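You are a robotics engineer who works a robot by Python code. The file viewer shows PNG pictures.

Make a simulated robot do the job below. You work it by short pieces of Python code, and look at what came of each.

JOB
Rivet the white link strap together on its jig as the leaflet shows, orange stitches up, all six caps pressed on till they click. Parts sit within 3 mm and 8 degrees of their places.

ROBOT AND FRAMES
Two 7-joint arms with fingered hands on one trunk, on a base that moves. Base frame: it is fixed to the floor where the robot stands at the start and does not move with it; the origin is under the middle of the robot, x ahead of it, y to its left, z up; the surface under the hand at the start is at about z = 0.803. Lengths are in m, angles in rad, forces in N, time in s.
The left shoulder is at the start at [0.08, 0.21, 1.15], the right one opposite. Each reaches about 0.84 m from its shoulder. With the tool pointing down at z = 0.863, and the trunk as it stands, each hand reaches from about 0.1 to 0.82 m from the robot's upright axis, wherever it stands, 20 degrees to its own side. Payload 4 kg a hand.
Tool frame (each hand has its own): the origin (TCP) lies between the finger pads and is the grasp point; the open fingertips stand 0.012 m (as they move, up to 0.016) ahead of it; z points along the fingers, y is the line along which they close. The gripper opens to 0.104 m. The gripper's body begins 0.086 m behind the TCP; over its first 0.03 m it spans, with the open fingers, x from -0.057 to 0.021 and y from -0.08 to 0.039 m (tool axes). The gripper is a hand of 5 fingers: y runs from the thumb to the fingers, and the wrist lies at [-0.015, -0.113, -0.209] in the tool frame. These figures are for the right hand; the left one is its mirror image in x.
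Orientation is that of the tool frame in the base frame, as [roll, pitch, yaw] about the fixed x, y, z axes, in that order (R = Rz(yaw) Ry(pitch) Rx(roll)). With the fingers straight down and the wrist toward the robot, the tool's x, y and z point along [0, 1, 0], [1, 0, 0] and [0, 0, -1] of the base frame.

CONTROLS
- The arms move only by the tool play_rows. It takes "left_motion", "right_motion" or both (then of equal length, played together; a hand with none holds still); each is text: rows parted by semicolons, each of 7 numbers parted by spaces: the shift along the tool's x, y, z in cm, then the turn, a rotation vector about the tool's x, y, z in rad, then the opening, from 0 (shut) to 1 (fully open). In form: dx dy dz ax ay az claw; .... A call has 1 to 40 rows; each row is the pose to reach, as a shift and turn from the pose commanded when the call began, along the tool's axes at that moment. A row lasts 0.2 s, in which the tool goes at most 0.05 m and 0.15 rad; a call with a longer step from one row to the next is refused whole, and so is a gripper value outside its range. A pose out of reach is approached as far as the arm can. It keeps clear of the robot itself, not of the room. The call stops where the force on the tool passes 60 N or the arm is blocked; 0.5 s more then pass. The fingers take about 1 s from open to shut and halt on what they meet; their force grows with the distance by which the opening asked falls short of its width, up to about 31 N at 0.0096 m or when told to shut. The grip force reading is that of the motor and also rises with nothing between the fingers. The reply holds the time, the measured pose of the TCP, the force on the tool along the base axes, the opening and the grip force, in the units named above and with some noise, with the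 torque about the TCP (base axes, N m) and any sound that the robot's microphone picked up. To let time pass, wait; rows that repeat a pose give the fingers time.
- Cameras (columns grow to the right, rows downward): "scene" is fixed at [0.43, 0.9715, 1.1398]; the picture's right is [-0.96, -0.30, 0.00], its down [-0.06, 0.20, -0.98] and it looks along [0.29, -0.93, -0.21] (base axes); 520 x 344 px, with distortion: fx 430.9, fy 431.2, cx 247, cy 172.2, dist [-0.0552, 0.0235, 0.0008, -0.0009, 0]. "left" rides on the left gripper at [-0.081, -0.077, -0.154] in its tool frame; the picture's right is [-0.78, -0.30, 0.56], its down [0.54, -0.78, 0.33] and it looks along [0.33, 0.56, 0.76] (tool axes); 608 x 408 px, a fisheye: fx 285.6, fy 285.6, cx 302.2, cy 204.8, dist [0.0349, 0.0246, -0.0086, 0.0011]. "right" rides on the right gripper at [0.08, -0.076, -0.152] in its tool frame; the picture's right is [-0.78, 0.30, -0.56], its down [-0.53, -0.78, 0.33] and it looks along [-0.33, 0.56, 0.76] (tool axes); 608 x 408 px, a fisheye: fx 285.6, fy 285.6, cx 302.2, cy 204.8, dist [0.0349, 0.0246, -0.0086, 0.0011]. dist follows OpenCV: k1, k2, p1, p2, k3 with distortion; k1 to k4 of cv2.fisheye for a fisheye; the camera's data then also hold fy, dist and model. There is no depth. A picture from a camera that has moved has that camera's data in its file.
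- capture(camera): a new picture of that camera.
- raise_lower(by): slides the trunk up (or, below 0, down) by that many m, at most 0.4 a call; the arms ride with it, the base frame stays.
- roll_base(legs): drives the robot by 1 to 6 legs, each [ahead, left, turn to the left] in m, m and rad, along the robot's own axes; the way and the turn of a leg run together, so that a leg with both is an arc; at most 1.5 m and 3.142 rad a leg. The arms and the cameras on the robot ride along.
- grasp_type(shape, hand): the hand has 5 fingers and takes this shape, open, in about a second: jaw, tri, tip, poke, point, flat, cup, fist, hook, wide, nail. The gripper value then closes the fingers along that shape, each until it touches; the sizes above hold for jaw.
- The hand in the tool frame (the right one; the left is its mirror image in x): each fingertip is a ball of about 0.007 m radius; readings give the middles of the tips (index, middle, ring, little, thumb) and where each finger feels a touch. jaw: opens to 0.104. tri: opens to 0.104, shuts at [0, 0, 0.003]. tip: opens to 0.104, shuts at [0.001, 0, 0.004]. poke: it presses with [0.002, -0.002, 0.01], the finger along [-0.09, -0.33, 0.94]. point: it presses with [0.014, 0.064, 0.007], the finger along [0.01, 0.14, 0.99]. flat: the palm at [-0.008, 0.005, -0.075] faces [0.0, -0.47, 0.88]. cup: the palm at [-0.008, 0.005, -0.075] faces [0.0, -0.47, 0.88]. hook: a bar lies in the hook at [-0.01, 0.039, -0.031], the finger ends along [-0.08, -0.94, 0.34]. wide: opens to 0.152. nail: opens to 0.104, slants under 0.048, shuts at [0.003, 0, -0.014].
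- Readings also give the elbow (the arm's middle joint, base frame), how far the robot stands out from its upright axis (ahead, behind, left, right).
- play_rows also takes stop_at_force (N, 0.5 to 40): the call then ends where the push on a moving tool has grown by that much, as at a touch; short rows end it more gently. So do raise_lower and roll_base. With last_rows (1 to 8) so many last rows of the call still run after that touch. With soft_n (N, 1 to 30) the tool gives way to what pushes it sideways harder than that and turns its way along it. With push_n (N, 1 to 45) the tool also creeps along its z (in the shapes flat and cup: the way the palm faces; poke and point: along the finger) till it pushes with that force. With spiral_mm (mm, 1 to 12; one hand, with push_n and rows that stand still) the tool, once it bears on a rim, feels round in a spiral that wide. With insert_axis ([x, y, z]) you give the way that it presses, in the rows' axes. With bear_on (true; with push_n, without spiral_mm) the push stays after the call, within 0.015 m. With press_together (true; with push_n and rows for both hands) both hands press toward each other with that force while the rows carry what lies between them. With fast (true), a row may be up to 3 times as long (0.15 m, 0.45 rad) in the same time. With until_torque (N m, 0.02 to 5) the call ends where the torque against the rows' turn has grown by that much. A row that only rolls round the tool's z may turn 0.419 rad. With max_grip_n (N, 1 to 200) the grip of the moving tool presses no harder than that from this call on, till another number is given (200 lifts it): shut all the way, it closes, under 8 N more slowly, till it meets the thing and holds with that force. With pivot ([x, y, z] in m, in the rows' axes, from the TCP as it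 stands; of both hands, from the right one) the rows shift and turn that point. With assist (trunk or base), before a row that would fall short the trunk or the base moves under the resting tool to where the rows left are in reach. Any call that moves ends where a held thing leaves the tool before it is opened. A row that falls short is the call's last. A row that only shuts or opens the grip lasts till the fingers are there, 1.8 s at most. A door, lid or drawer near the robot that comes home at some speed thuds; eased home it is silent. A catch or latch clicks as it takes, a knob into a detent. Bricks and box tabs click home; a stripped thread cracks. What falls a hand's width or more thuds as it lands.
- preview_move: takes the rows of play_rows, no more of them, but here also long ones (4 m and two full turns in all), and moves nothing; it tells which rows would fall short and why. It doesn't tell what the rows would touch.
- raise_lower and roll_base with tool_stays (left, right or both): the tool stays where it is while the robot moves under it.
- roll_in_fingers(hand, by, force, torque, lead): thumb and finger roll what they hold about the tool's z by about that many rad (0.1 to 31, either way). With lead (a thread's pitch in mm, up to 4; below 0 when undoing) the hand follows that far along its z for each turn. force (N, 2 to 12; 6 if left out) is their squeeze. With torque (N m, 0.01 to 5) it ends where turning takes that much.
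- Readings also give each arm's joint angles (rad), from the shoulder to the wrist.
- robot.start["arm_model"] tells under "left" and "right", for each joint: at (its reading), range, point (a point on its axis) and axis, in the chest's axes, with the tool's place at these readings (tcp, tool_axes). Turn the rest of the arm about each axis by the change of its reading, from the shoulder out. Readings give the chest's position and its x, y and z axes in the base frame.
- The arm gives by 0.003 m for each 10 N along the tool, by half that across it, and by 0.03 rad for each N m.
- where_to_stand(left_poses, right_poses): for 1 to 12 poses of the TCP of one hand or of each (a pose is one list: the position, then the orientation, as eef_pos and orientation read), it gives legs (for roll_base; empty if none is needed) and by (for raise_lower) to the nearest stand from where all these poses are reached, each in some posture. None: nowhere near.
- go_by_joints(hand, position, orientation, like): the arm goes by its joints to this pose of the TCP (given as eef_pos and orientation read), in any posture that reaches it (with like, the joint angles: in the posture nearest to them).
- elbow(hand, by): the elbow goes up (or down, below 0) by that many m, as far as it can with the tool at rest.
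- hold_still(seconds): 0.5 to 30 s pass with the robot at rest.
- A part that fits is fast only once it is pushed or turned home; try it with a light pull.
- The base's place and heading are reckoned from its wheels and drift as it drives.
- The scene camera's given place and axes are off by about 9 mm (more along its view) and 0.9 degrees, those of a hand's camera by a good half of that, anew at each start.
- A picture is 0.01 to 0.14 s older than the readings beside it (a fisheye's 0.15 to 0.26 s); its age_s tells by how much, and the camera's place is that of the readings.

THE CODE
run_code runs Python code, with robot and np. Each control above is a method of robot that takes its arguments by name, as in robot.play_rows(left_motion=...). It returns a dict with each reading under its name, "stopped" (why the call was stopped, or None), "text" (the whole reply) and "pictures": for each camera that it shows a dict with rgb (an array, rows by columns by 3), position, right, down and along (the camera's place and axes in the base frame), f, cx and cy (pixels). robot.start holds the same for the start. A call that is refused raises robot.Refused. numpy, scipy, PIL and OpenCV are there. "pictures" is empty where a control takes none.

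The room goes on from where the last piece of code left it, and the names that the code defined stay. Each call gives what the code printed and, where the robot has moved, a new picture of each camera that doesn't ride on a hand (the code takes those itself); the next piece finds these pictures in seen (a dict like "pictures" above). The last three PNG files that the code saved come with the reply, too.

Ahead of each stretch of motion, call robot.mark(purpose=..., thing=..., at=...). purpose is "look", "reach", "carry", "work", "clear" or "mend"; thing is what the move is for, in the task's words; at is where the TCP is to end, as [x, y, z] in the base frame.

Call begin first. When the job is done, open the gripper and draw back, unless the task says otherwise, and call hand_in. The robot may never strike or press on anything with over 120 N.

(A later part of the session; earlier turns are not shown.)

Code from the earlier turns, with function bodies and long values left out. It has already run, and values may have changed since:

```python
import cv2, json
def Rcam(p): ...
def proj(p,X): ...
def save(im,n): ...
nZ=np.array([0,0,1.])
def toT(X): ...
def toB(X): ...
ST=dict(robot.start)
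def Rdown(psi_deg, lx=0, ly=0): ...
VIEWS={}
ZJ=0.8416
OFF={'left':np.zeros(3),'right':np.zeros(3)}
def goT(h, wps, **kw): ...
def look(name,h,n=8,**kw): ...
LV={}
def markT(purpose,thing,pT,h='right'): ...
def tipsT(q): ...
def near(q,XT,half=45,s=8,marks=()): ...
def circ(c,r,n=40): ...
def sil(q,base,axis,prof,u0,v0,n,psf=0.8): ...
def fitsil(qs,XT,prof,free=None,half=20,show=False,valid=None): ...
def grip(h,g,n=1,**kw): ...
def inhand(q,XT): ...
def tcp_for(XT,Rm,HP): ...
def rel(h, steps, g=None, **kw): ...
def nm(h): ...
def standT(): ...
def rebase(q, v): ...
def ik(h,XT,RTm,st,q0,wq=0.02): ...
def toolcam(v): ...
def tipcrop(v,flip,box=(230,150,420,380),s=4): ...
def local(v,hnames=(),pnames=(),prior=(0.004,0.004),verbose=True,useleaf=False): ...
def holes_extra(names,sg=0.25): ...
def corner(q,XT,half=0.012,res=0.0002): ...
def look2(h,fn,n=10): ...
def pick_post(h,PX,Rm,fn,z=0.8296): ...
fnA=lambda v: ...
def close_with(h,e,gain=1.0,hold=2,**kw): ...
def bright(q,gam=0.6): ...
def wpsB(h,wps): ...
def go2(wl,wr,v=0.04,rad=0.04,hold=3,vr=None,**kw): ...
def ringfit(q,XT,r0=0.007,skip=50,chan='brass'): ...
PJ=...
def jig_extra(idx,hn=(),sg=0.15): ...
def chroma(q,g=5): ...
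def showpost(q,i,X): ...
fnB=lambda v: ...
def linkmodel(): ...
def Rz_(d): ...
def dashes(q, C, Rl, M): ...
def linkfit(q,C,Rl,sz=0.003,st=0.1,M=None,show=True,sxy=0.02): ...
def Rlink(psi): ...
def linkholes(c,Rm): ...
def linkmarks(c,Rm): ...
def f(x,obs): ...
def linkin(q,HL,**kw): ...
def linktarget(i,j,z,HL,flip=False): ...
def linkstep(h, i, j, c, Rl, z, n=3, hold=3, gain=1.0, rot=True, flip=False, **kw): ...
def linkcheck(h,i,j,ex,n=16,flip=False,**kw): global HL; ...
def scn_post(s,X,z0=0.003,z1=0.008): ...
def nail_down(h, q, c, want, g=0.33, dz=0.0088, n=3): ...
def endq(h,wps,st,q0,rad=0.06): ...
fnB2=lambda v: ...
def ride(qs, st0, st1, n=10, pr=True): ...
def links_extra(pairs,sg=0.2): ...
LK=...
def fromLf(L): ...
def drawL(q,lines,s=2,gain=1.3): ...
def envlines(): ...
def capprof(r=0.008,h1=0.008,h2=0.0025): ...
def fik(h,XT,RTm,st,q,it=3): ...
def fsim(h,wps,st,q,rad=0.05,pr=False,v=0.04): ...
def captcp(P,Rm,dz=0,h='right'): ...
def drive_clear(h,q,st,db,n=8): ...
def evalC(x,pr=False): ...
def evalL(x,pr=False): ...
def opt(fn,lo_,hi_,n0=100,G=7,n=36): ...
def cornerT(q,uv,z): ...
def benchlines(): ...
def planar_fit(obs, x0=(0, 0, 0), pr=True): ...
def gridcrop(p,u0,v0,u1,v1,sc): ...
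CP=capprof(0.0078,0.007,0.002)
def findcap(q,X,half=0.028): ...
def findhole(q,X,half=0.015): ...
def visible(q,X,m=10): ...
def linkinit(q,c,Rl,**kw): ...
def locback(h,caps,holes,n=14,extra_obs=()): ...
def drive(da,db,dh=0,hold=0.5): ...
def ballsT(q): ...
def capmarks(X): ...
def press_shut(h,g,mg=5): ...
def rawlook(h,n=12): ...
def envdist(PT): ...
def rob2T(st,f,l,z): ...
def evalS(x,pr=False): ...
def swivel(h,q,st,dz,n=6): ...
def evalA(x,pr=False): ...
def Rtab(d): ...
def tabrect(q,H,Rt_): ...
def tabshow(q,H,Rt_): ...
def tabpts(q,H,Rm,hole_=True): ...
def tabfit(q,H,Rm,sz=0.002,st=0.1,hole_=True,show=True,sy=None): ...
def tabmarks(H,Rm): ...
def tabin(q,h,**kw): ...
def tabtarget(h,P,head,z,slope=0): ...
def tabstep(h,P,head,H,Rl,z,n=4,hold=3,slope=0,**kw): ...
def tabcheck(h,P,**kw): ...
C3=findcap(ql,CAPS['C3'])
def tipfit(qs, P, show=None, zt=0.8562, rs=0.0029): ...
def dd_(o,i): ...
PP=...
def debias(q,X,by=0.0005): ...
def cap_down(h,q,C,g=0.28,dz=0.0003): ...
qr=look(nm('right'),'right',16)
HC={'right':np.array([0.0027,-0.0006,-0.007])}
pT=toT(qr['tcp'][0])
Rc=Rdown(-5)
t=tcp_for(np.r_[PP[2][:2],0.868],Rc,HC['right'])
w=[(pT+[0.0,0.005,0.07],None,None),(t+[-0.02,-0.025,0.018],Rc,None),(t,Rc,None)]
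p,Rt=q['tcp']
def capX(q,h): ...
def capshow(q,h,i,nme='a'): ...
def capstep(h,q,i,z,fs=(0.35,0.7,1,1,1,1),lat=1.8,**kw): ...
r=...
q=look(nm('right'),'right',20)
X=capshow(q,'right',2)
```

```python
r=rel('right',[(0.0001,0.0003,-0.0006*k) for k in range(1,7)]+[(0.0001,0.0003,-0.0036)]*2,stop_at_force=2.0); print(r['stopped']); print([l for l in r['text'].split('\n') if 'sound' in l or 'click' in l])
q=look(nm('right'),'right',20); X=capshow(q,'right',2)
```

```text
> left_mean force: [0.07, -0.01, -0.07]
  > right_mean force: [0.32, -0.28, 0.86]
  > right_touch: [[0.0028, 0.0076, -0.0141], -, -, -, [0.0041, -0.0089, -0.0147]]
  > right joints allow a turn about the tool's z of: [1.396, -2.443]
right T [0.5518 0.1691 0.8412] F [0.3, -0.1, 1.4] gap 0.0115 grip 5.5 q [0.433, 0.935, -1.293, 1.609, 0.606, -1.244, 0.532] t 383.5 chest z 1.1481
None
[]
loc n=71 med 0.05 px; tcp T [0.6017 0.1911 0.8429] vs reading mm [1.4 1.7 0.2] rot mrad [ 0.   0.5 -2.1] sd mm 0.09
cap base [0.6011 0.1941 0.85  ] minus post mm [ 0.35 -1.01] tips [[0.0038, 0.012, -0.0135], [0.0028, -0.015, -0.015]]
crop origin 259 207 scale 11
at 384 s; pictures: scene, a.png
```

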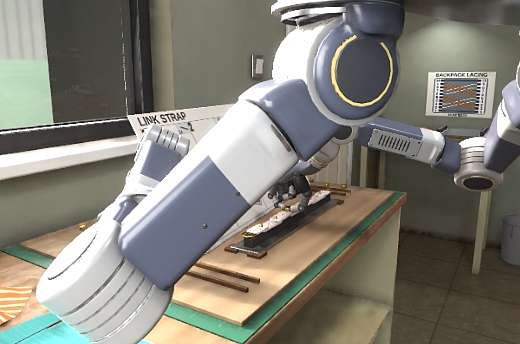

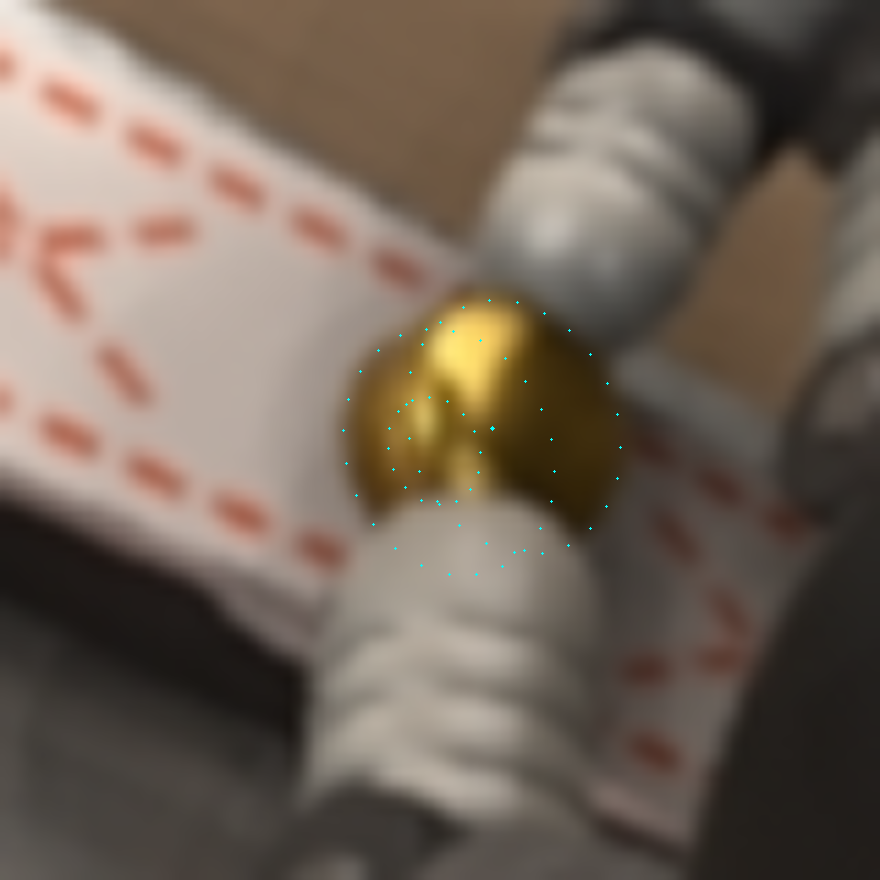

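```python
markT('work','cap',np.r_[PP[2][:2],0.851])
r=rel('right',[(0,0,0,0.22),(0,0,0,0.22),(0,0,0.004,0.22),(0,0,0.010,0.22),(0,0,0.014,0.22),(0,0,0.014,0.22)])
q=look(nm('right'),'right',20); LV['c1_set']=q
Xc=np.r_[PP[2][:2],0.8503]
save(near(q,Xc,half=40,s=11,marks=capmarks(Xc)),'a')
r=grip('right',0,n=2,max_grip_n=15)
q=look(nm('right'),'right',12); print(tipsT(q).round(4),(ballsT(q)-Xc).round(4))
save(near(q,Xc,half=40,s=11,marks=capmarks(Xc)),'b')
```

```text
> right joints allow a turn about the tool's z of: [2.793, -2.443]
right T [0.5518 0.1687 0.856 ] F [-0.4, 0.2, 0.8] gap 0.0227 grip 0.1 q [0.421, 0.96, -1.269, 1.625, 0.625, -1.281, 0.538] t 385.7 chest z 1.1481
loc n=71 med 0.05 px; tcp T [0.6024 0.1915 0.8566] vs reading mm [ 2.1  2.6 -0.9] rot mrad [ 0.  -0.  -2.7] sd mm 0.09
crop origin 248 212 scale 11
  > left_mean force: [0.04, 0.0, -0.04]
  > right_mean force: [0.04, -0.03, -0.01]
  > right joints allow a turn about the tool's z of: [2.793, -2.443]
right T [0.5518 0.1687 0.8558] F [-0.1, -0.2, 0.5] gap 0.0 grip 15.0 q [0.421, 0.96, -1.269, 1.625, 0.625, -1.279, 0.538] t 387.4 chest z 1.1481
[[0.0059, 0.0032, -0.0141], [0.0025, -0.0073, -0.0151]]
loc n=72 med 0.05 px; tcp T [0.6022 0.192  0.857 ] vs reading mm [ 1.9  3.1 -0.3] rot mrad [-0.   0.5 -2.4] sd mm 0.09
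[[0.6059 0.1975 0.8712]
 [0.5951 0.1951 0.8721]] [-0.0002  0.0012  0.0213]
crop origin 248 212 scale 11
at 387 s; pictures: scene, a.png, b.png
```

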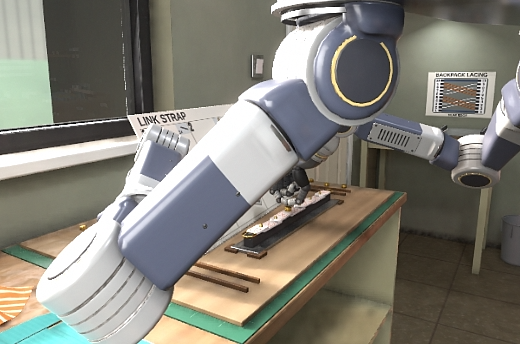

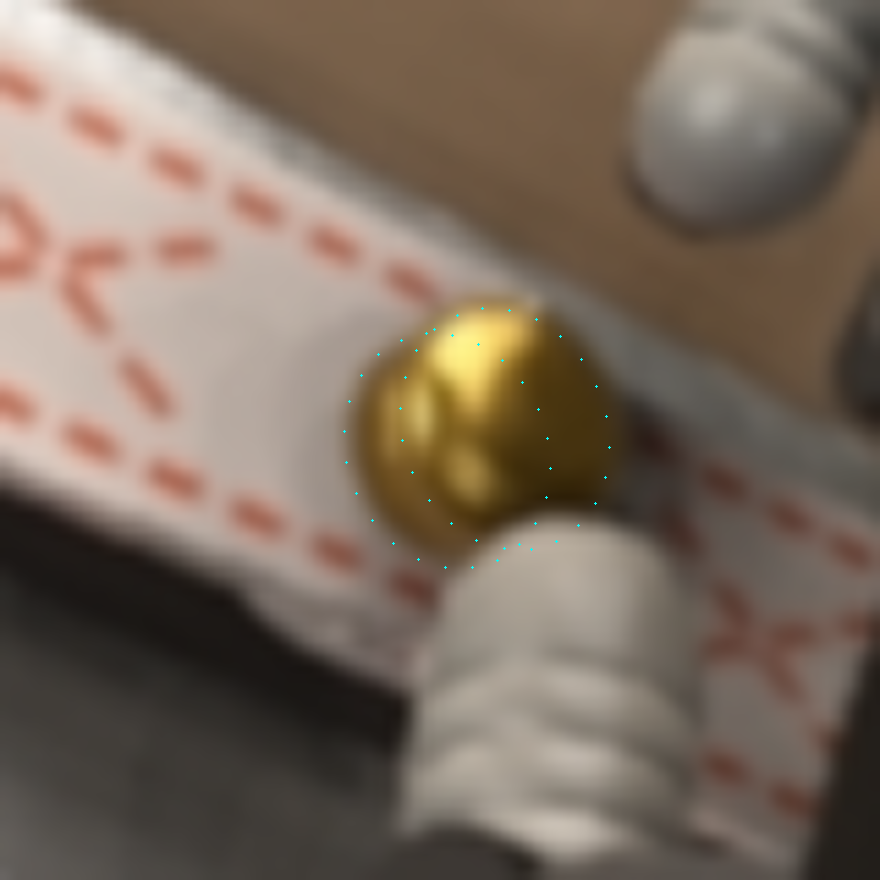

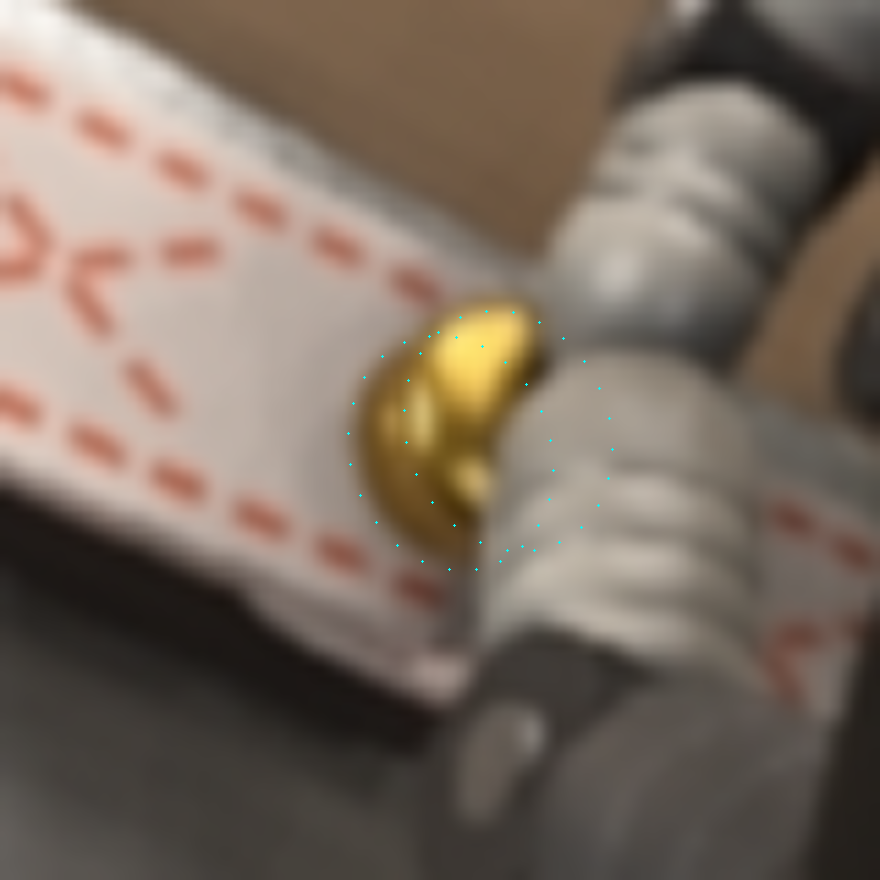

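```python
def sounds(r): 
    L=[l for l in r['text'].split('\n') if any(k in l.lower() for k in('sound','click','heard','thud','crack'))]; print('SOUND',L); return L
d=Xc-ballsT(q)
r=rel('right',[(d[0],d[1],-0.002),(d[0],d[1],-0.004),(d[0],d[1],-0.0052),(d[0],d[1],-0.0062),(d[0],d[1],-0.007),(d[0],d[1],-0.008)],stop_at_force=3); print(r['stopped']); sounds(r)
q=look(nm('right'),'right',8); print(tipsT(q).round(4),(ballsT(q)-Xc).round(4))
r=grip('right',0,n=6,push_n=12); sounds(r); print(r['text'])
q=look(nm('right'),'right',8); print(tipsT(q).round(4),(ballsT(q)-Xc).round(4))
save(near(q,Xc,half=40,s=11,marks=capmarks(Xc)),'b')
```

```text
> right joints allow a turn about the tool's z of: [2.793, -2.443]
  > heard: snap
  > stopped in row 6 (right hand): the force on the tool changed by as much as was asked; the commanded pose now lies on the row's line, as far along as the tool got
STOPPED stopped in row 6 (right hand): the force on the tool changed by as much as was asked; the commanded pose now lies on the row's line, as far along as the tool got
right T [0.5521 0.1672 0.851 ] F [0.4, 0.0, 0.3] gap 0.0 grip 15.2 q [0.426, 0.949, -1.274, 1.62, 0.62, -1.271, 0.531] t 389.0 chest z 1.1481
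stopped in row 6 (right hand): the force on the tool changed by as much as was asked; the commanded pose now lies on the row's line, as far along as the tool got
SOUND ['heard: snap']
loc n=70 med 0.06 px; tcp T [0.602  0.1902 0.8528] vs reading mm [1.3 2.7 0.3] rot mrad [ 0.  1. -2.] sd mm 0.09
[[0.6051 0.1944 0.8672]
 [0.5949 0.1922 0.8683]] [-0.0007 -0.0018  0.0174]
  > left_mean force: [0.04, 0.4, -0.2]
  > right_mean force: [-0.27, -0.26, 10.19]
  > right joints allow a turn about the tool's z of: [1.396, -2.443]
right T [0.5525 0.1682 0.8497] F [-0.2, -0.6, 12.6] gap 0.0 grip 14.8 q [0.428, 0.941, -1.276, 1.616, 0.609, -1.258, 0.527] t 390.4 chest z 1.1499
[[0.0045, 0.0031, -0.0155], [0.0015, -0.0066, -0.0162]]
SOUND []
time_s: 390.4
left_eef_pos: [0.8018, 0.3248, 0.8288]
left_orientation: [3.141, 0.002, 1.184]
left_wrist_force: [-0.3, -0.2, 0.1]
left_mean force: [0.04, 0.4, -0.2]
left_wrist_torque: [0.02, 0.02, -0.01]
left_finger_gap: 0.0293
left_gripper_force: 0.1
left_shape: nail
left_fingertips: [[-0.0013, 0.0216, -0.0141], [0.0088, -0.0036, -0.0469], [0.0246, -0.0065, -0.056], [0.0364, -0.0081, -0.0616], [-0.0033, -0.0209, -0.0153]]
left_joint angles: [1.447, 0.899, -1.56, 1.906, 0.459, -1.337, 0.829]
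left_elbow: [0.6135, 0.6585, 0.9628]
right_eef_pos: [0.5767, 0.0315, 0.8497]
right_orientation: [3.13, -0.003, 1.231]
right_wrist_force: [-0.2, -0.6, 12.6]
right_mean force: [-0.27, -0.26, 10.19]
right_wrist_torque: [0.06, -0.05, -0.02]
right_finger_gap: 0.0
right_gripper_force: 14.8
right_shape: nail
right_fingertips: [[0.0045, 0.0031, -0.0155], [-0.0081, -0.003, -0.0587], [-0.0253, -0.0051, -0.066], [-0.0372, -0.0061, -0.0712], [0.0015, -0.0066, -0.0162]]
right_joint angles: [0.428, 0.941, -1.276, 1.616, 0.609, -1.258, 0.527]
right_elbow: [0.1824, -0.0127, 0.9668]
right joints allow a turn about the tool's z of: [1.396, -2.443]
trunk travel left (down, up): [-0.524, 0.316]
robot x, y, heading: [0.227, 0.4213, -0.831]
stands out: [0.577, 0.27, 0.521, 0.398]
chest position: [0.2275, 0.424, 1.1499]
chest axes: [[0.6766, -0.7364, -0.0011], [0.7364, 0.6766, -0.0008], [0.0013, -0.0003, 1.0]]
loc n=71 med 0.05 px; tcp T [0.6022 0.1909 0.8509] vs reading mm [ 1.2  2.4 -0.3] rot mrad [ 0.7  1.3 -2.1] sd mm 0.09
[[0.6056 0.195  0.8664]
 [0.5956 0.1929 0.867 ]] [-0.0001 -0.0011  0.0164]
crop origin 251 210 scale 11
at 390 s; pictures: scene, b.png
```

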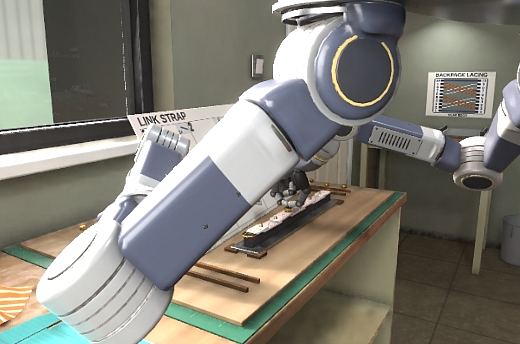

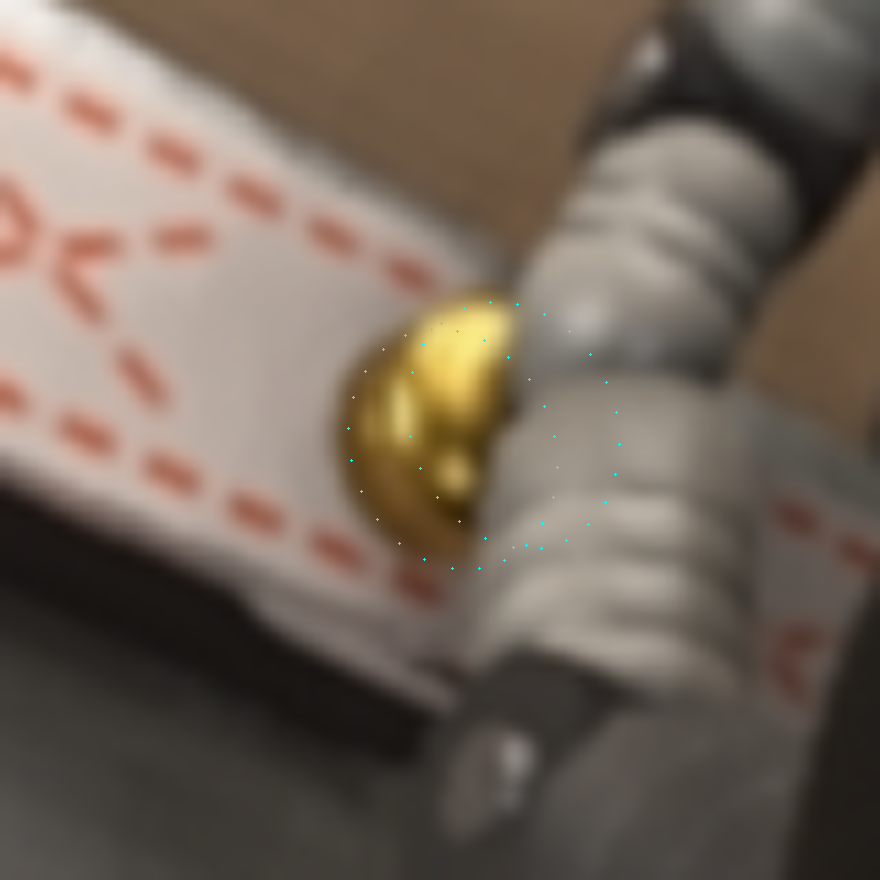

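```python
r=grip('right',0,n=5,push_n=24); sounds(r)
q=look(nm('right'),'right',8); print(tipsT(q).round(4),(ballsT(q)-Xc).round(4))
save(near(q,Xc,half=40,s=11,marks=capmarks(Xc)),'b')
```

```text
> left_mean force: [0.05, -0.14, -0.17]
  > right_mean force: [-1.35, -0.16, 20.96]
  > right joints allow a turn about the tool's z of: [1.396, -2.443]
right T [0.5528 0.1685 0.8485] F [-2.0, 0.5, 24.5] gap 0.0 grip 15.5 q [0.429, 0.934, -1.276, 1.611, 0.604, -1.244, 0.522] t 391.6 chest z 1.1492
[[0.0054, 0.0029, -0.0164], [0.0018, -0.0067, -0.0166]]
SOUND []
loc n=71 med 0.05 px; tcp T [0.6031 0.1909 0.8497] vs reading mm [ 1.8  2.1 -0.3] rot mrad [ 0.1 -0.2 -1.6] sd mm 0.09
[[0.6061 0.196  0.8662]
 [0.5963 0.1932 0.8662]] [ 0.0005 -0.0005  0.0159]
crop origin 252 211 scale 11
at 392 s; pictures: scene, b.png
```

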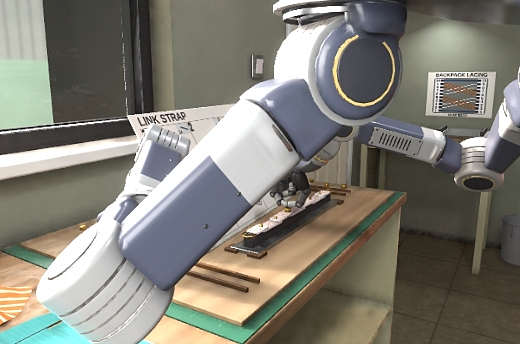

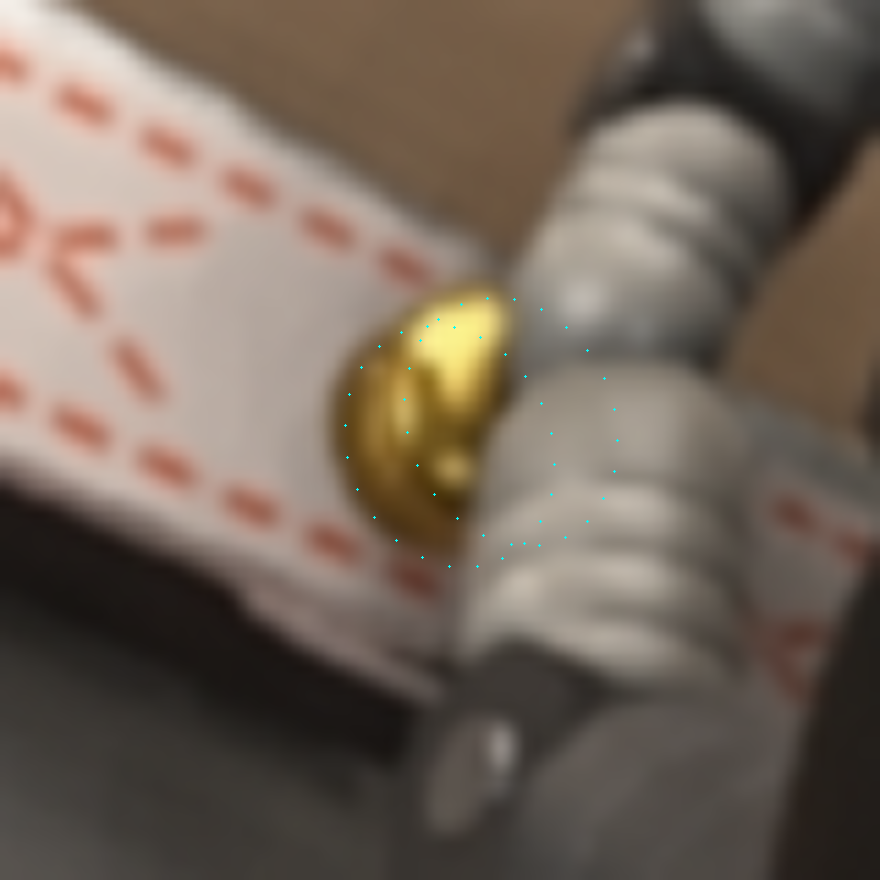

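```python
pT=toT(q['tcp'][0]); park=np.array([0.53,0.10,0.89])
markT('clear','cap',park)
w=[(pT+[0,0,0.035],None,0.0),(park,Rdown(-10),0.28)]
r=goT('right',w,hold=2,max_grip_n=5)
qr=look(nm('right'),'right',16); Xc=np.r_[PP[2][:2],0.8497]
save(near(qr,Xc,half=40,s=11,marks=capmarks(Xc)),'a'); save(cv2.resize(qr['rgb'],None,fx=1.6,fy=1.6),'c')
ql=look(nm('left'),'left',16); C3=debias(ql,findcap(ql,C3),0.0008); print(C3)
markT('reach','cap',captcp(C3,Rdown(-8),0,'left'),'left')
r=cap_down('left',ql,C3,dz=0.0005)
ql=look(nm('left'),'left',16); C3b=debias(ql,fitsil(ql,C3,CP,half=22),0.0008); print(C3b,'in hand',(inhand(ql,C3b)*1000).round(1),tipsT(ql).round(4))
save(near(ql,C3b,half=40,s=10,marks=capmarks(C3b)),'b')
```

```text
> left_mean force: [0.15, -0.33, 0.33]
  > right_mean force: [-0.18, 0.35, -0.26]
  > right joints allow a turn about the tool's z of: [2.618, -3.142]
right T [0.4775 0.0778 0.8778] F [0.4, -0.7, -0.1] gap 0.0285 grip 0.0 q [0.764, 0.922, -1.246, 1.799, 0.716, -1.375, 0.365] t 393.5 chest z 1.1499
loc n=53 med 0.06 px; tcp T [0.5299 0.1    0.8792] vs reading mm [ 2.8  2.8 -0.1] rot mrad [-1.7  0.1 -1. ] sd mm 0.16
crop origin 156 92 scale 11
loc n=13 med 0.18 px; tcp T [0.7463 0.528  0.8276] vs reading mm [ 0.1 -0.1 -2.8] rot mrad [-2.2 -0.8  0.6] sd mm 0.20
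[0.74648293 0.52577952 0.8138    ]
shift mm [  1.6   0.6 -20.4]
  > left_mean force: [-0.03, -0.15, 0.41]
  > right_mean force: [0.09, 0.13, -0.2]
  > left joints allow a turn about the tool's z of: [3.665, -1.047]
left T [0.7029 0.5047 0.8081] F [0.1, -0.5, 0.0] gap 0.0293 grip 0.1 q [1.468, 0.86, -1.602, 1.871, 0.415, -1.285, 0.822] t 395.0 chest z 1.1499
loc n=10 med 0.23 px; tcp T [0.7478 0.5286 0.8083] vs reading mm [ 0.2  2.  -1.3] rot mrad [ 0.2 -0.8  2.6] sd mm 0.27
[0.74610201 0.52566956 0.8138    ] in hand [-3.2 -1.3 -5.5] [[0.769  0.5245 0.8224]
 [0.7266 0.5282 0.8236]]
crop origin 265 220 scale 10
at 395 s; pictures: scene, a.png, c.png, b.png
```

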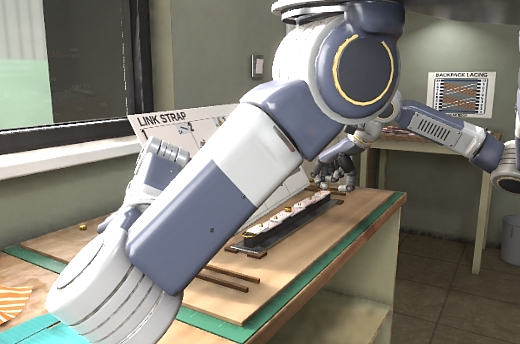

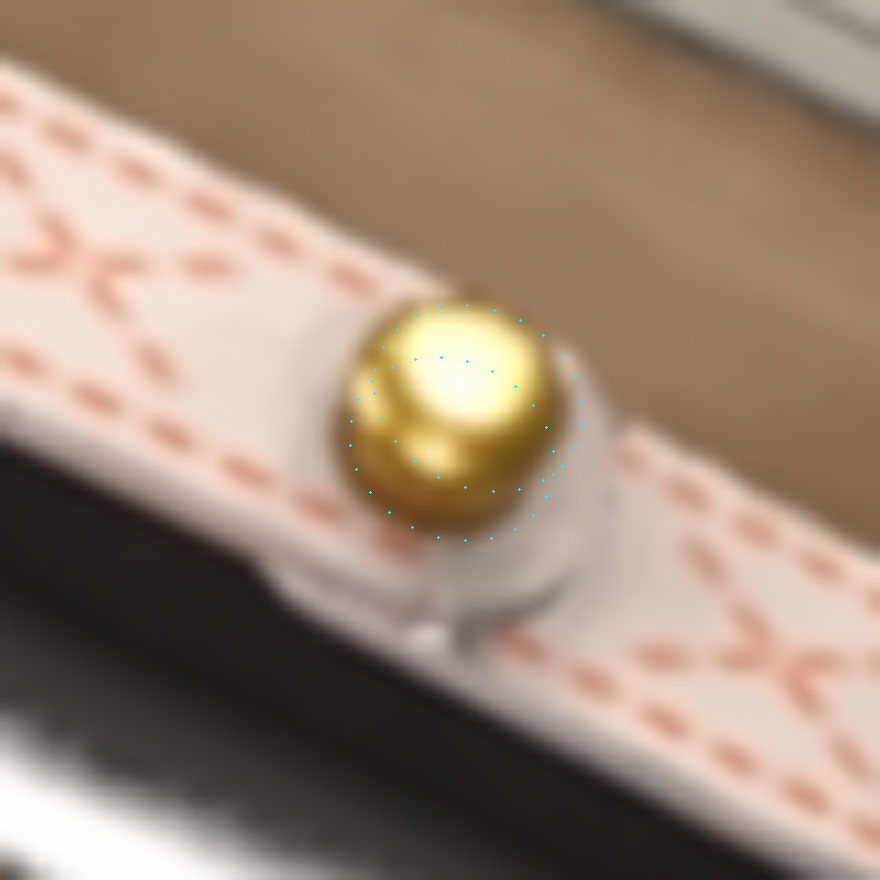

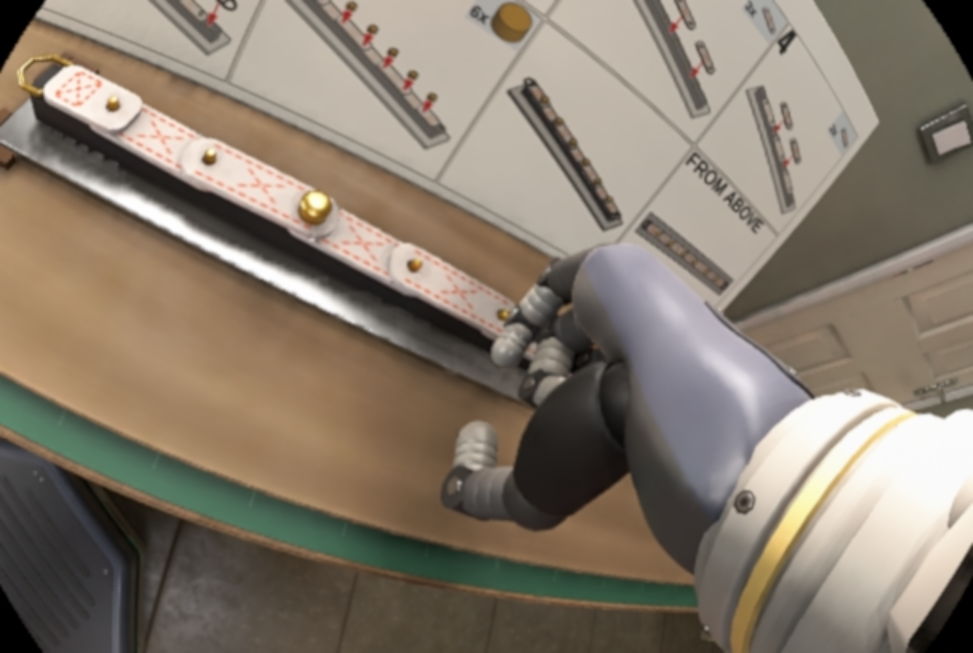

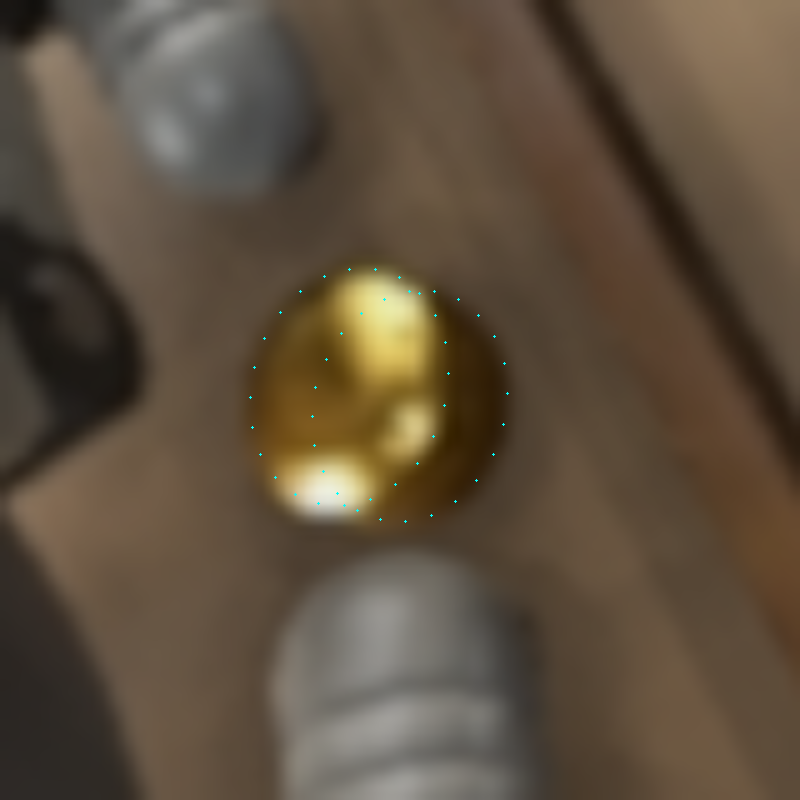

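```python
LV['park1']=qr
for i in (0,1,3): print(i,dd_(tipfit([qr],PJ[i]),i),((PP[i]-PJ[i])[:2]*1000).round(1))
print('cap3',fitsil(qr,Xc,CP,half=20))
r=press_shut('left',0.28)
ql=look(nm('left'),'left',16); C3b=debias(ql,fitsil(ql,C3b,CP,half=22),0.0008); print(C3b,'in hand',(inhand(ql,C3b)*1000).round(1),tipsT(ql).round(4))
save(near(ql,C3b,half=40,s=10,marks=capmarks(C3b)),'a')
HC['left']=np.array([-0.003,-0.0009,-0.007]); pT=toT(ql['tcp'][0])
for psi in (-8,-20,-35):
    Rc=Rdown(psi); t=tcp_for(np.r_[PP[1][:2],0.868],Rc,HC['left'])
    w=[(pT+[-0.01,0.0,0.05],None,None),([0.625,0.51,0.885],Rdown(-14),None),(t+[-0.01,0.04,0.02],Rc,None),(t,Rc,None)]
    o=fsim('left',w,standT(),np.array(ST['left_joint angles']),rad=0.07); print(psi,np.round(o[1:],3),o[0].round(2))
```

```text
0 [-0.6 -0.3] [-0.1 -0.1]
1 [-1.  -0.2] [-0.5 -0.3]
3 [0.3 0.8] [0.5 0.3]
cap3 [0.60206836 0.19714544 0.8497    ]
  > left_mean force: [0.08, -0.2, 0.12]
  > right_mean force: [-0.16, -0.05, 0.05]
  > left joints allow a turn about the tool's z of: [3.491, -1.047]
left T [0.7033 0.5062 0.805 ] F [0.1, -0.4, 0.3] gap 0.0293 grip 0.1 q [1.471, 0.857, -1.607, 1.866, 0.41, -1.278, 0.82] t 395.9 chest z 1.1499
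[[-0.0013, 0.0216, -0.0141], [-0.0033, -0.0209, -0.0153]]
  > left_mean force: [0.05, -0.08, 2.04]
  > left_touch: [[-0.0064, 0.0187, -0.0071], -, -, -, -]
  > right_mean force: [-0.12, -0.05, 0.1]
  > left joints allow a turn about the tool's z of: [3.491, -1.047]
left T [0.7042 0.5063 0.8041] F [0.7, 0.5, 2.4] gap 0.0295 grip 0.0 q [1.471, 0.853, -1.611, 1.864, 0.405, -1.272, 0.82] t 396.6 chest z 1.15
[[-0.0013, 0.0216, -0.0141], [-0.0033, -0.0209, -0.0153]]
  > left_mean force: [0.84, -0.16, 3.11]
  > left_touch: [[-0.0064, 0.0129, -0.0085], -, -, -, [-0.0021, -0.0077, -0.0152]]
  > right_mean force: [0.45, 0.23, -0.04]
  > left joints allow a turn about the tool's z of: [3.491, -1.047]
left T [0.7044 0.5061 0.8046] F [1.4, -0.6, 3.1] gap 0.0154 grip 0.3 q [1.47, 0.853, -1.607, 1.864, 0.407, -1.274, 0.82] t 397.5 chest z 1.15
[[-0.0024, 0.0135, -0.0144], [-0.0032, -0.016, -0.0153]]
loc n=9 med 0.23 px; tcp T [0.7486 0.5278 0.8042] vs reading mm [-0.4 -0.2 -2. ] rot mrad [-5.6 -3.5  1.7] sd mm 0.30
[0.7460885  0.52525614 0.8138    ] in hand [-3.  -2.1 -9.6] [[0.7616 0.5238 0.8186]
 [0.7323 0.5269 0.8194]]
crop origin 261 220 scale 10
-8 [0.037 0.    0.081 0.031] [ 0.26  0.92 -1.28  1.7   0.25 -1.88  1.46]
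-20 [0.037 0.    0.089 0.165] [ 0.36  0.93 -1.33  1.76  0.31 -1.75  1.29]
-35 [0.037 0.    0.099 0.257] [ 0.48  0.95 -1.38  1.81  0.4  -1.56  1.06]
at 398 s; pictures: scene, a.png
```

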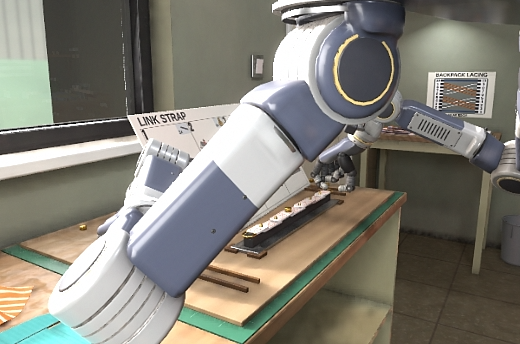

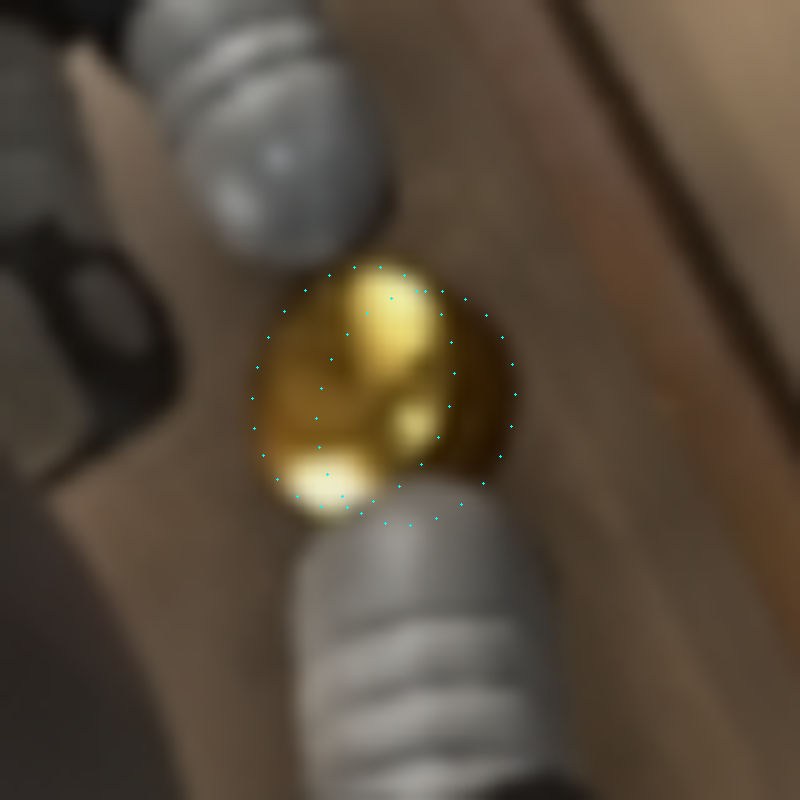

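```python
r=grip('left',0,n=3,max_grip_n=5)
ql=look(nm('left'),'left',12); C3b=debias(ql,fitsil(ql,C3b,CP,half=22),0.0008); print(C3b,'in hand',(inhand(ql,C3b)*1000).round(1),tipsT(ql).round(4))
save(near(ql,C3b,half=40,s=10,marks=capmarks(C3b)),'a')
```

```text
> left_mean force: [0.74, 0.08, 2.09]
  > left_touch: [[-0.0049, 0.0103, -0.0108], -, -, -, [-0.0024, -0.0081, -0.015]]
  > right_mean force: [0.09, -0.15, 0.06]
  > left joints allow a turn about the tool's z of: [3.491, -1.047]
left T [0.7041 0.5066 0.8043] F [-0.3, 0.3, 2.5] gap 0.0121 grip 5.6 q [1.471, 0.853, -1.609, 1.864, 0.407, -1.276, 0.82] t 398.6 chest z 1.15
[[-0.0041, 0.0119, -0.0139], [-0.003, -0.0139, -0.0151]]
loc n=9 med 0.24 px; tcp T [0.7486 0.5283 0.8046] vs reading mm [-0.2 -0.2 -1.2] rot mrad [-4.8 -3.   2.1] sd mm 0.30
[0.7468201  0.52519932 0.8138    ] in hand [-3.3 -1.3 -9.2] [[0.7598 0.5227 0.8186]
 [0.7344 0.5273 0.8196]]
crop origin 262 218 scale 10
at 399 s; pictures: scene, a.png
```

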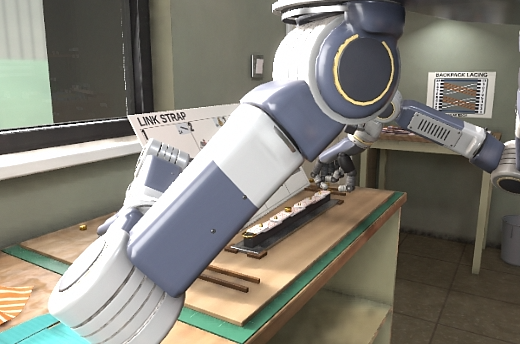

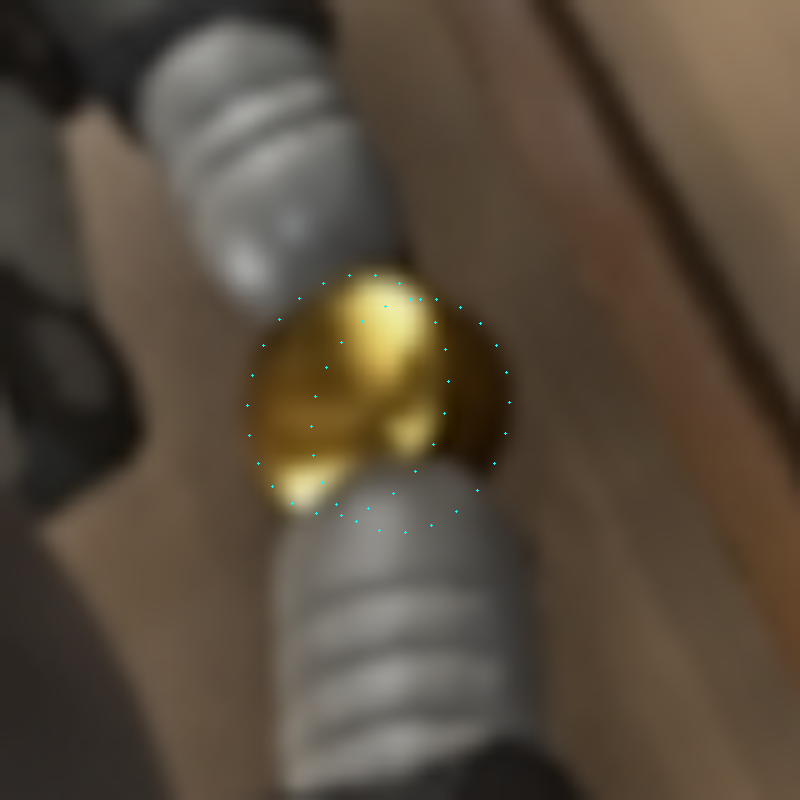

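```python
PP[1]=np.array([0.5999,0.2548,ZJ]); PP[0]=np.array([0.6026,0.3144,ZJ]); PP[3]=np.array([0.5987,0.1364,ZJ])
HC['left']=np.array([-0.0032,-0.001,-0.007]); OFF['left']=toB(np.array([0.0005,0,-0.001]))
Rc=Rdown(-25); t=tcp_for(np.r_[PP[1][:2],0.868],Rc,HC['left'])
markT('carry','cap',t,'left')
r=rel('left',[(0,0,0.003),(0,0,0.009),(0,0,0.017)])
w=[(pT+[-0.01,0.0,0.06],None,None),([0.625,0.51,0.885],Rdown(-14),None),(t+[-0.01,0.04,0.02],Rc,None),(t,Rc,None)]
o=fsim('left',w,standT(),np.array(ST['left_joint angles']),rad=0.07); print(np.round(o[1:],3)); assert o[1]>0.025 and ST['left_finger_gap']>0.009
r=goT('left',w,hold=3,rad=0.07)
q=look(nm('left'),'left',20); X=capshow(q,'left',1)
```

```text
> left_touch: [[-0.0042, 0.0065, -0.0144], -, -, -, [-0.004, -0.0075, -0.0152]]
  > left joints allow a turn about the tool's z of: [3.665, -2.094]
left T [0.7025 0.5067 0.8213] F [0.8, -0.9, -0.9] gap 0.0115 grip 5.3 q [1.456, 0.876, -1.569, 1.89, 0.44, -1.319, 0.815] t 400.1 chest z 1.1499
[0.038 0.    0.092 0.217]
  > left_mean force: [0.26, -0.33, -0.45]
  > left_touch: [[-0.0036, 0.0072, -0.014], -, -, -, [-0.0031, -0.0084, -0.0154]]
  > right_mean force: [-0.03, 0.33, -0.28]
  > left joints allow a turn about the tool's z of: [3.84, -0.524]
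left T [0.553  0.2339 0.8626] F [0.0, -0.7, -0.1] gap 0.0114 grip 5.1 q [0.396, 0.953, -1.36, 1.794, 0.344, -1.691, 1.236] t 403.8 chest z 1.1493
loc n=34 med 0.06 px; tcp T [0.6029 0.2557 0.861 ] vs reading mm [ 2.1  1.6 -3.1] rot mrad [ 0.1 -3.3 -1.6] sd mm 0.27
cap base [0.6006 0.2533 0.868 ] minus post mm [ 0.65 -1.55] tips [[-0.0041, 0.0119, -0.0139], [-0.003, -0.0139, -0.0151]]
crop origin 263 219 scale 11
at 404 s; pictures: scene, a.png
```

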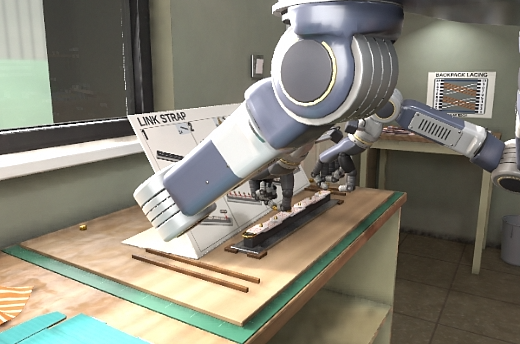

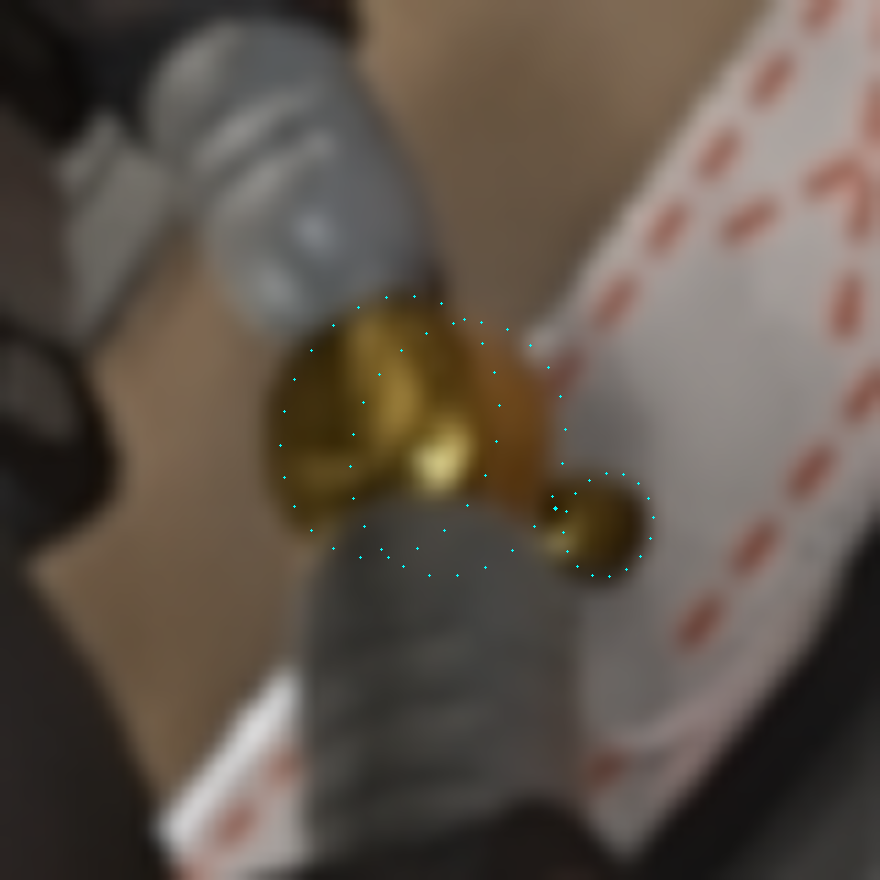

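```python
def chrom(rgb): return (rgb[...,1]-rgb[...,2])/(rgb[...,1]+12)
def capfit2(q,h,X,show=False,thr=(0.30,0.44)):
    # 2-D picture shift of the cap's outline, in mm along the picture's right and down
    half=22; u=proj(q,toB(X+[0,0,0.004])); u0,v0=int(u[0])-half,int(u[1])-half; rgb=q['rgbf'][v0:v0+2*half,u0:u0+2*half]; y=chrom(rgb)
    ob=np.clip((y-thr[0])/(thr[1]-thr[0]),0,1); Rm=Rcam(q); ex,ey=Rm[0],Rm[1]
    m=sil(q,toB(X),nZ,CP,u0,v0,2*half); core=cv2.erode((m>0.9).astype(np.uint8),np.ones((5,5),np.uint8))
    w=cv2.dilate((m>0.2).astype(np.uint8),np.ones((7,7),np.uint8)).astype(float)*(1-core)
    p,Rt=q['tcp']; tb=proj(q,p+Rt@q['tips'][4]); J_,I_=np.mgrid[v0:v0+2*half,u0:u0+2*half]
    for k in np.linspace(0,0.02,8):
        tb=proj(q,p+Rt@(q['tips'][4]+[0,-k*0.8,-k*0.6])); w*=np.hypot(I_-tb[0],J_-tb[1])>0.0072/0.155*285.6+1.5
    f=lambda x:((sil(q,toB(X)+(x[0]*ex+x[1]*ey)*1e-3,nZ,CP,u0,v0,2*half)-ob)*w).ravel()
    x=np.zeros(2)
    for it in range(8):
        r=f(x); J=np.stack([(f(x+0.15*e)-f(x-0.15*e))/0.3 for e in np.eye(2)],1); x=x-np.linalg.solve(J.T@J+0.05*np.eye(2),J.T@r)
    if show: save(cv2.resize(np.clip(np.hstack([y*1.5,ob,ob*w,f(x).reshape(ob.shape)+.5])*255,0,255).astype(np.uint8),None,fx=7,fy=7,interpolation=cv2.INTER_NEAREST),'fit')
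    ray_=toB(X)-q['position']; ray_/=np.linalg.norm(ray_); d=(x[0]*ex+x[1]*ey)*1e-3
    dz=d-ray_*d[2]/ray_[2]; ty=Rt[:,1]; dy=d-ray_*(d@ty)/(ray_@ty)
    print('shift',x.round(2),'same height: tool',(Rt.T@dz*1000).round(2),' same y: tool',(Rt.T@dy*1000).round(2)); return Rt.T@dz,Rt.T@dy
print(Rcam(q)[0],q['right'])
capfit2(q,'left',X,True)
print(LK)
for key in LK:
    pass
c23,R23=linkfit(LV['park1'],np.array([0.6002,0.2246,0.8497]),Rlink(1.2),sz=1e-4,st=1e-3)
linkfit(q,c23,R23,sz=0.005,st=0.005); linkfit(q,c23,R23,sz=1e-4,st=1e-3)
capfit2(VIEWS and LV['c1_set'],'right',np.r_[PP[2][:2],0.8503])
```

```text
[-0.71018203 -0.41470545 -0.56896566] [-0.71018203 -0.41470545 -0.56896566]
shift [-0.76  0.86] same height: tool [ 1.13 -0.37 -0.  ]  same y: tool [1.53 0.   0.74]
{(0, 1): (array([0.6015, 0.2846, 0.846 ]), array([[ 0.04466556, -0.999002  ,  0.        ],
       [ 0.999002  ,  0.04466556,  0.        ],
       [ 0.        ,  0.        ,  1.        ]])), (2, 3): (array([0.5993, 0.1655, 0.846 ]), array([[ 0.04065496, -0.99917325,  0.        ],
       [ 0.99917325,  0.04065496,  0.        ],
       [ 0.        ,  0.        ,  1.        ]])), (4, 5): (array([0.5969, 0.0462, 0.846 ]), array([[ 0.05407881, -0.99853667,  0.        ],
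       [ 0.99853667,  0.05407881,  0.        ],
       [ 0.        ,  0.        ,  1.        ]])), (3, 4): (array([0.59790465, 0.10657835, 0.8495147 ]), array([[ 2.40472427e-02, -9.99703403e-01,  3.85189526e-03],
       [ 9.99710770e-01,  2.40483218e-02,  2.34066188e-04],
       [-3.26628381e-04,  3.84515253e-03,  9.99992554e-01]])), '2-3': (array([0.60018814, 0.22457286, 0.85051963]), array([[-2.17842550e-02, -9.99711452e-01,  1.01222107e-02],
       [ 9.99762416e-01, -2.17755623e-02,  9.68201424e-04],
       [-7.47505222e-04,  1.01408974e-02,  9.99948300e-01]]))}
link n=23 med 0.11 px C [0.6001 0.2254 0.8497] yaw 0.60 slope long 0.0 across 0.0 sd [0.07 0.03 0.1 ] [0.1 0.1 0.1]
link n=21 med 0.13 px C [0.5998 0.2256 0.8502] yaw 0.62 slope long 0.2 across 0.2 sd [0.16 0.04 0.27] [0.2 0.2 0.1]
link n=21 med 0.16 px C [0.6    0.2256 0.8498] yaw 0.51 slope long 0.0 across 0.0 sd [0.07 0.03 0.11] [0.1 0.1 0.1]
shift [0.9  0.34] same height: tool [-1.05  0.19 -0.  ]  same y: tool [-0.87  0.   -0.4 ]
at 404 s; pictures: fit.png
```

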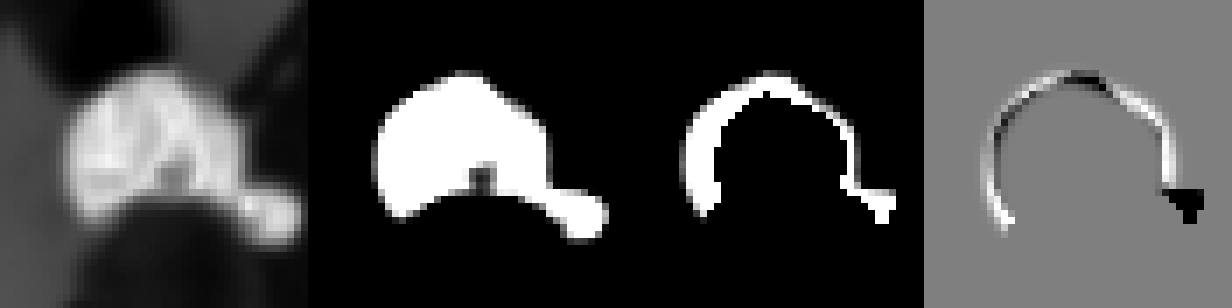

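```python
HC['left']=np.array([-0.0024,-0.001,-0.0072]); PP[1]=np.array([0.5999,0.2552,ZJ]); LK[(1,2)]=(c23,R23)
r=capstep('left',q,1,0.8580)
q=look(nm('left'),'left',20); X=capshow(q,'left',1)
```

```text
> left_mean force: [0.02, -0.14, -0.36]
  > left_touch: [[-0.0034, 0.0067, -0.0137], -, -, -, [-0.0024, -0.0075, -0.0144]]
  > right_mean force: [-0.21, 0.08, 0.03]
  > left joints allow a turn about the tool's z of: [3.84, -1.745]
left T [0.5527 0.2364 0.8503] F [-0.2, 0.1, 0.1] gap 0.0114 grip 5.4 q [0.414, 0.929, -1.384, 1.791, 0.319, -1.669, 1.237] t 405.0 chest z 1.1493
loc n=37 med 0.06 px; tcp T [0.6029 0.2582 0.8501] vs reading mm [ 2.5  1.6 -1.8] rot mrad [-0.5 -4.3 -2. ] sd mm 0.23
cap base [0.6009 0.2565 0.8573] minus post mm [1.04 1.25] tips [[-0.0041, 0.0119, -0.0139], [-0.003, -0.0139, -0.0151]]
crop origin 262 219 scale 11
at 405 s; pictures: scene, a.png
```

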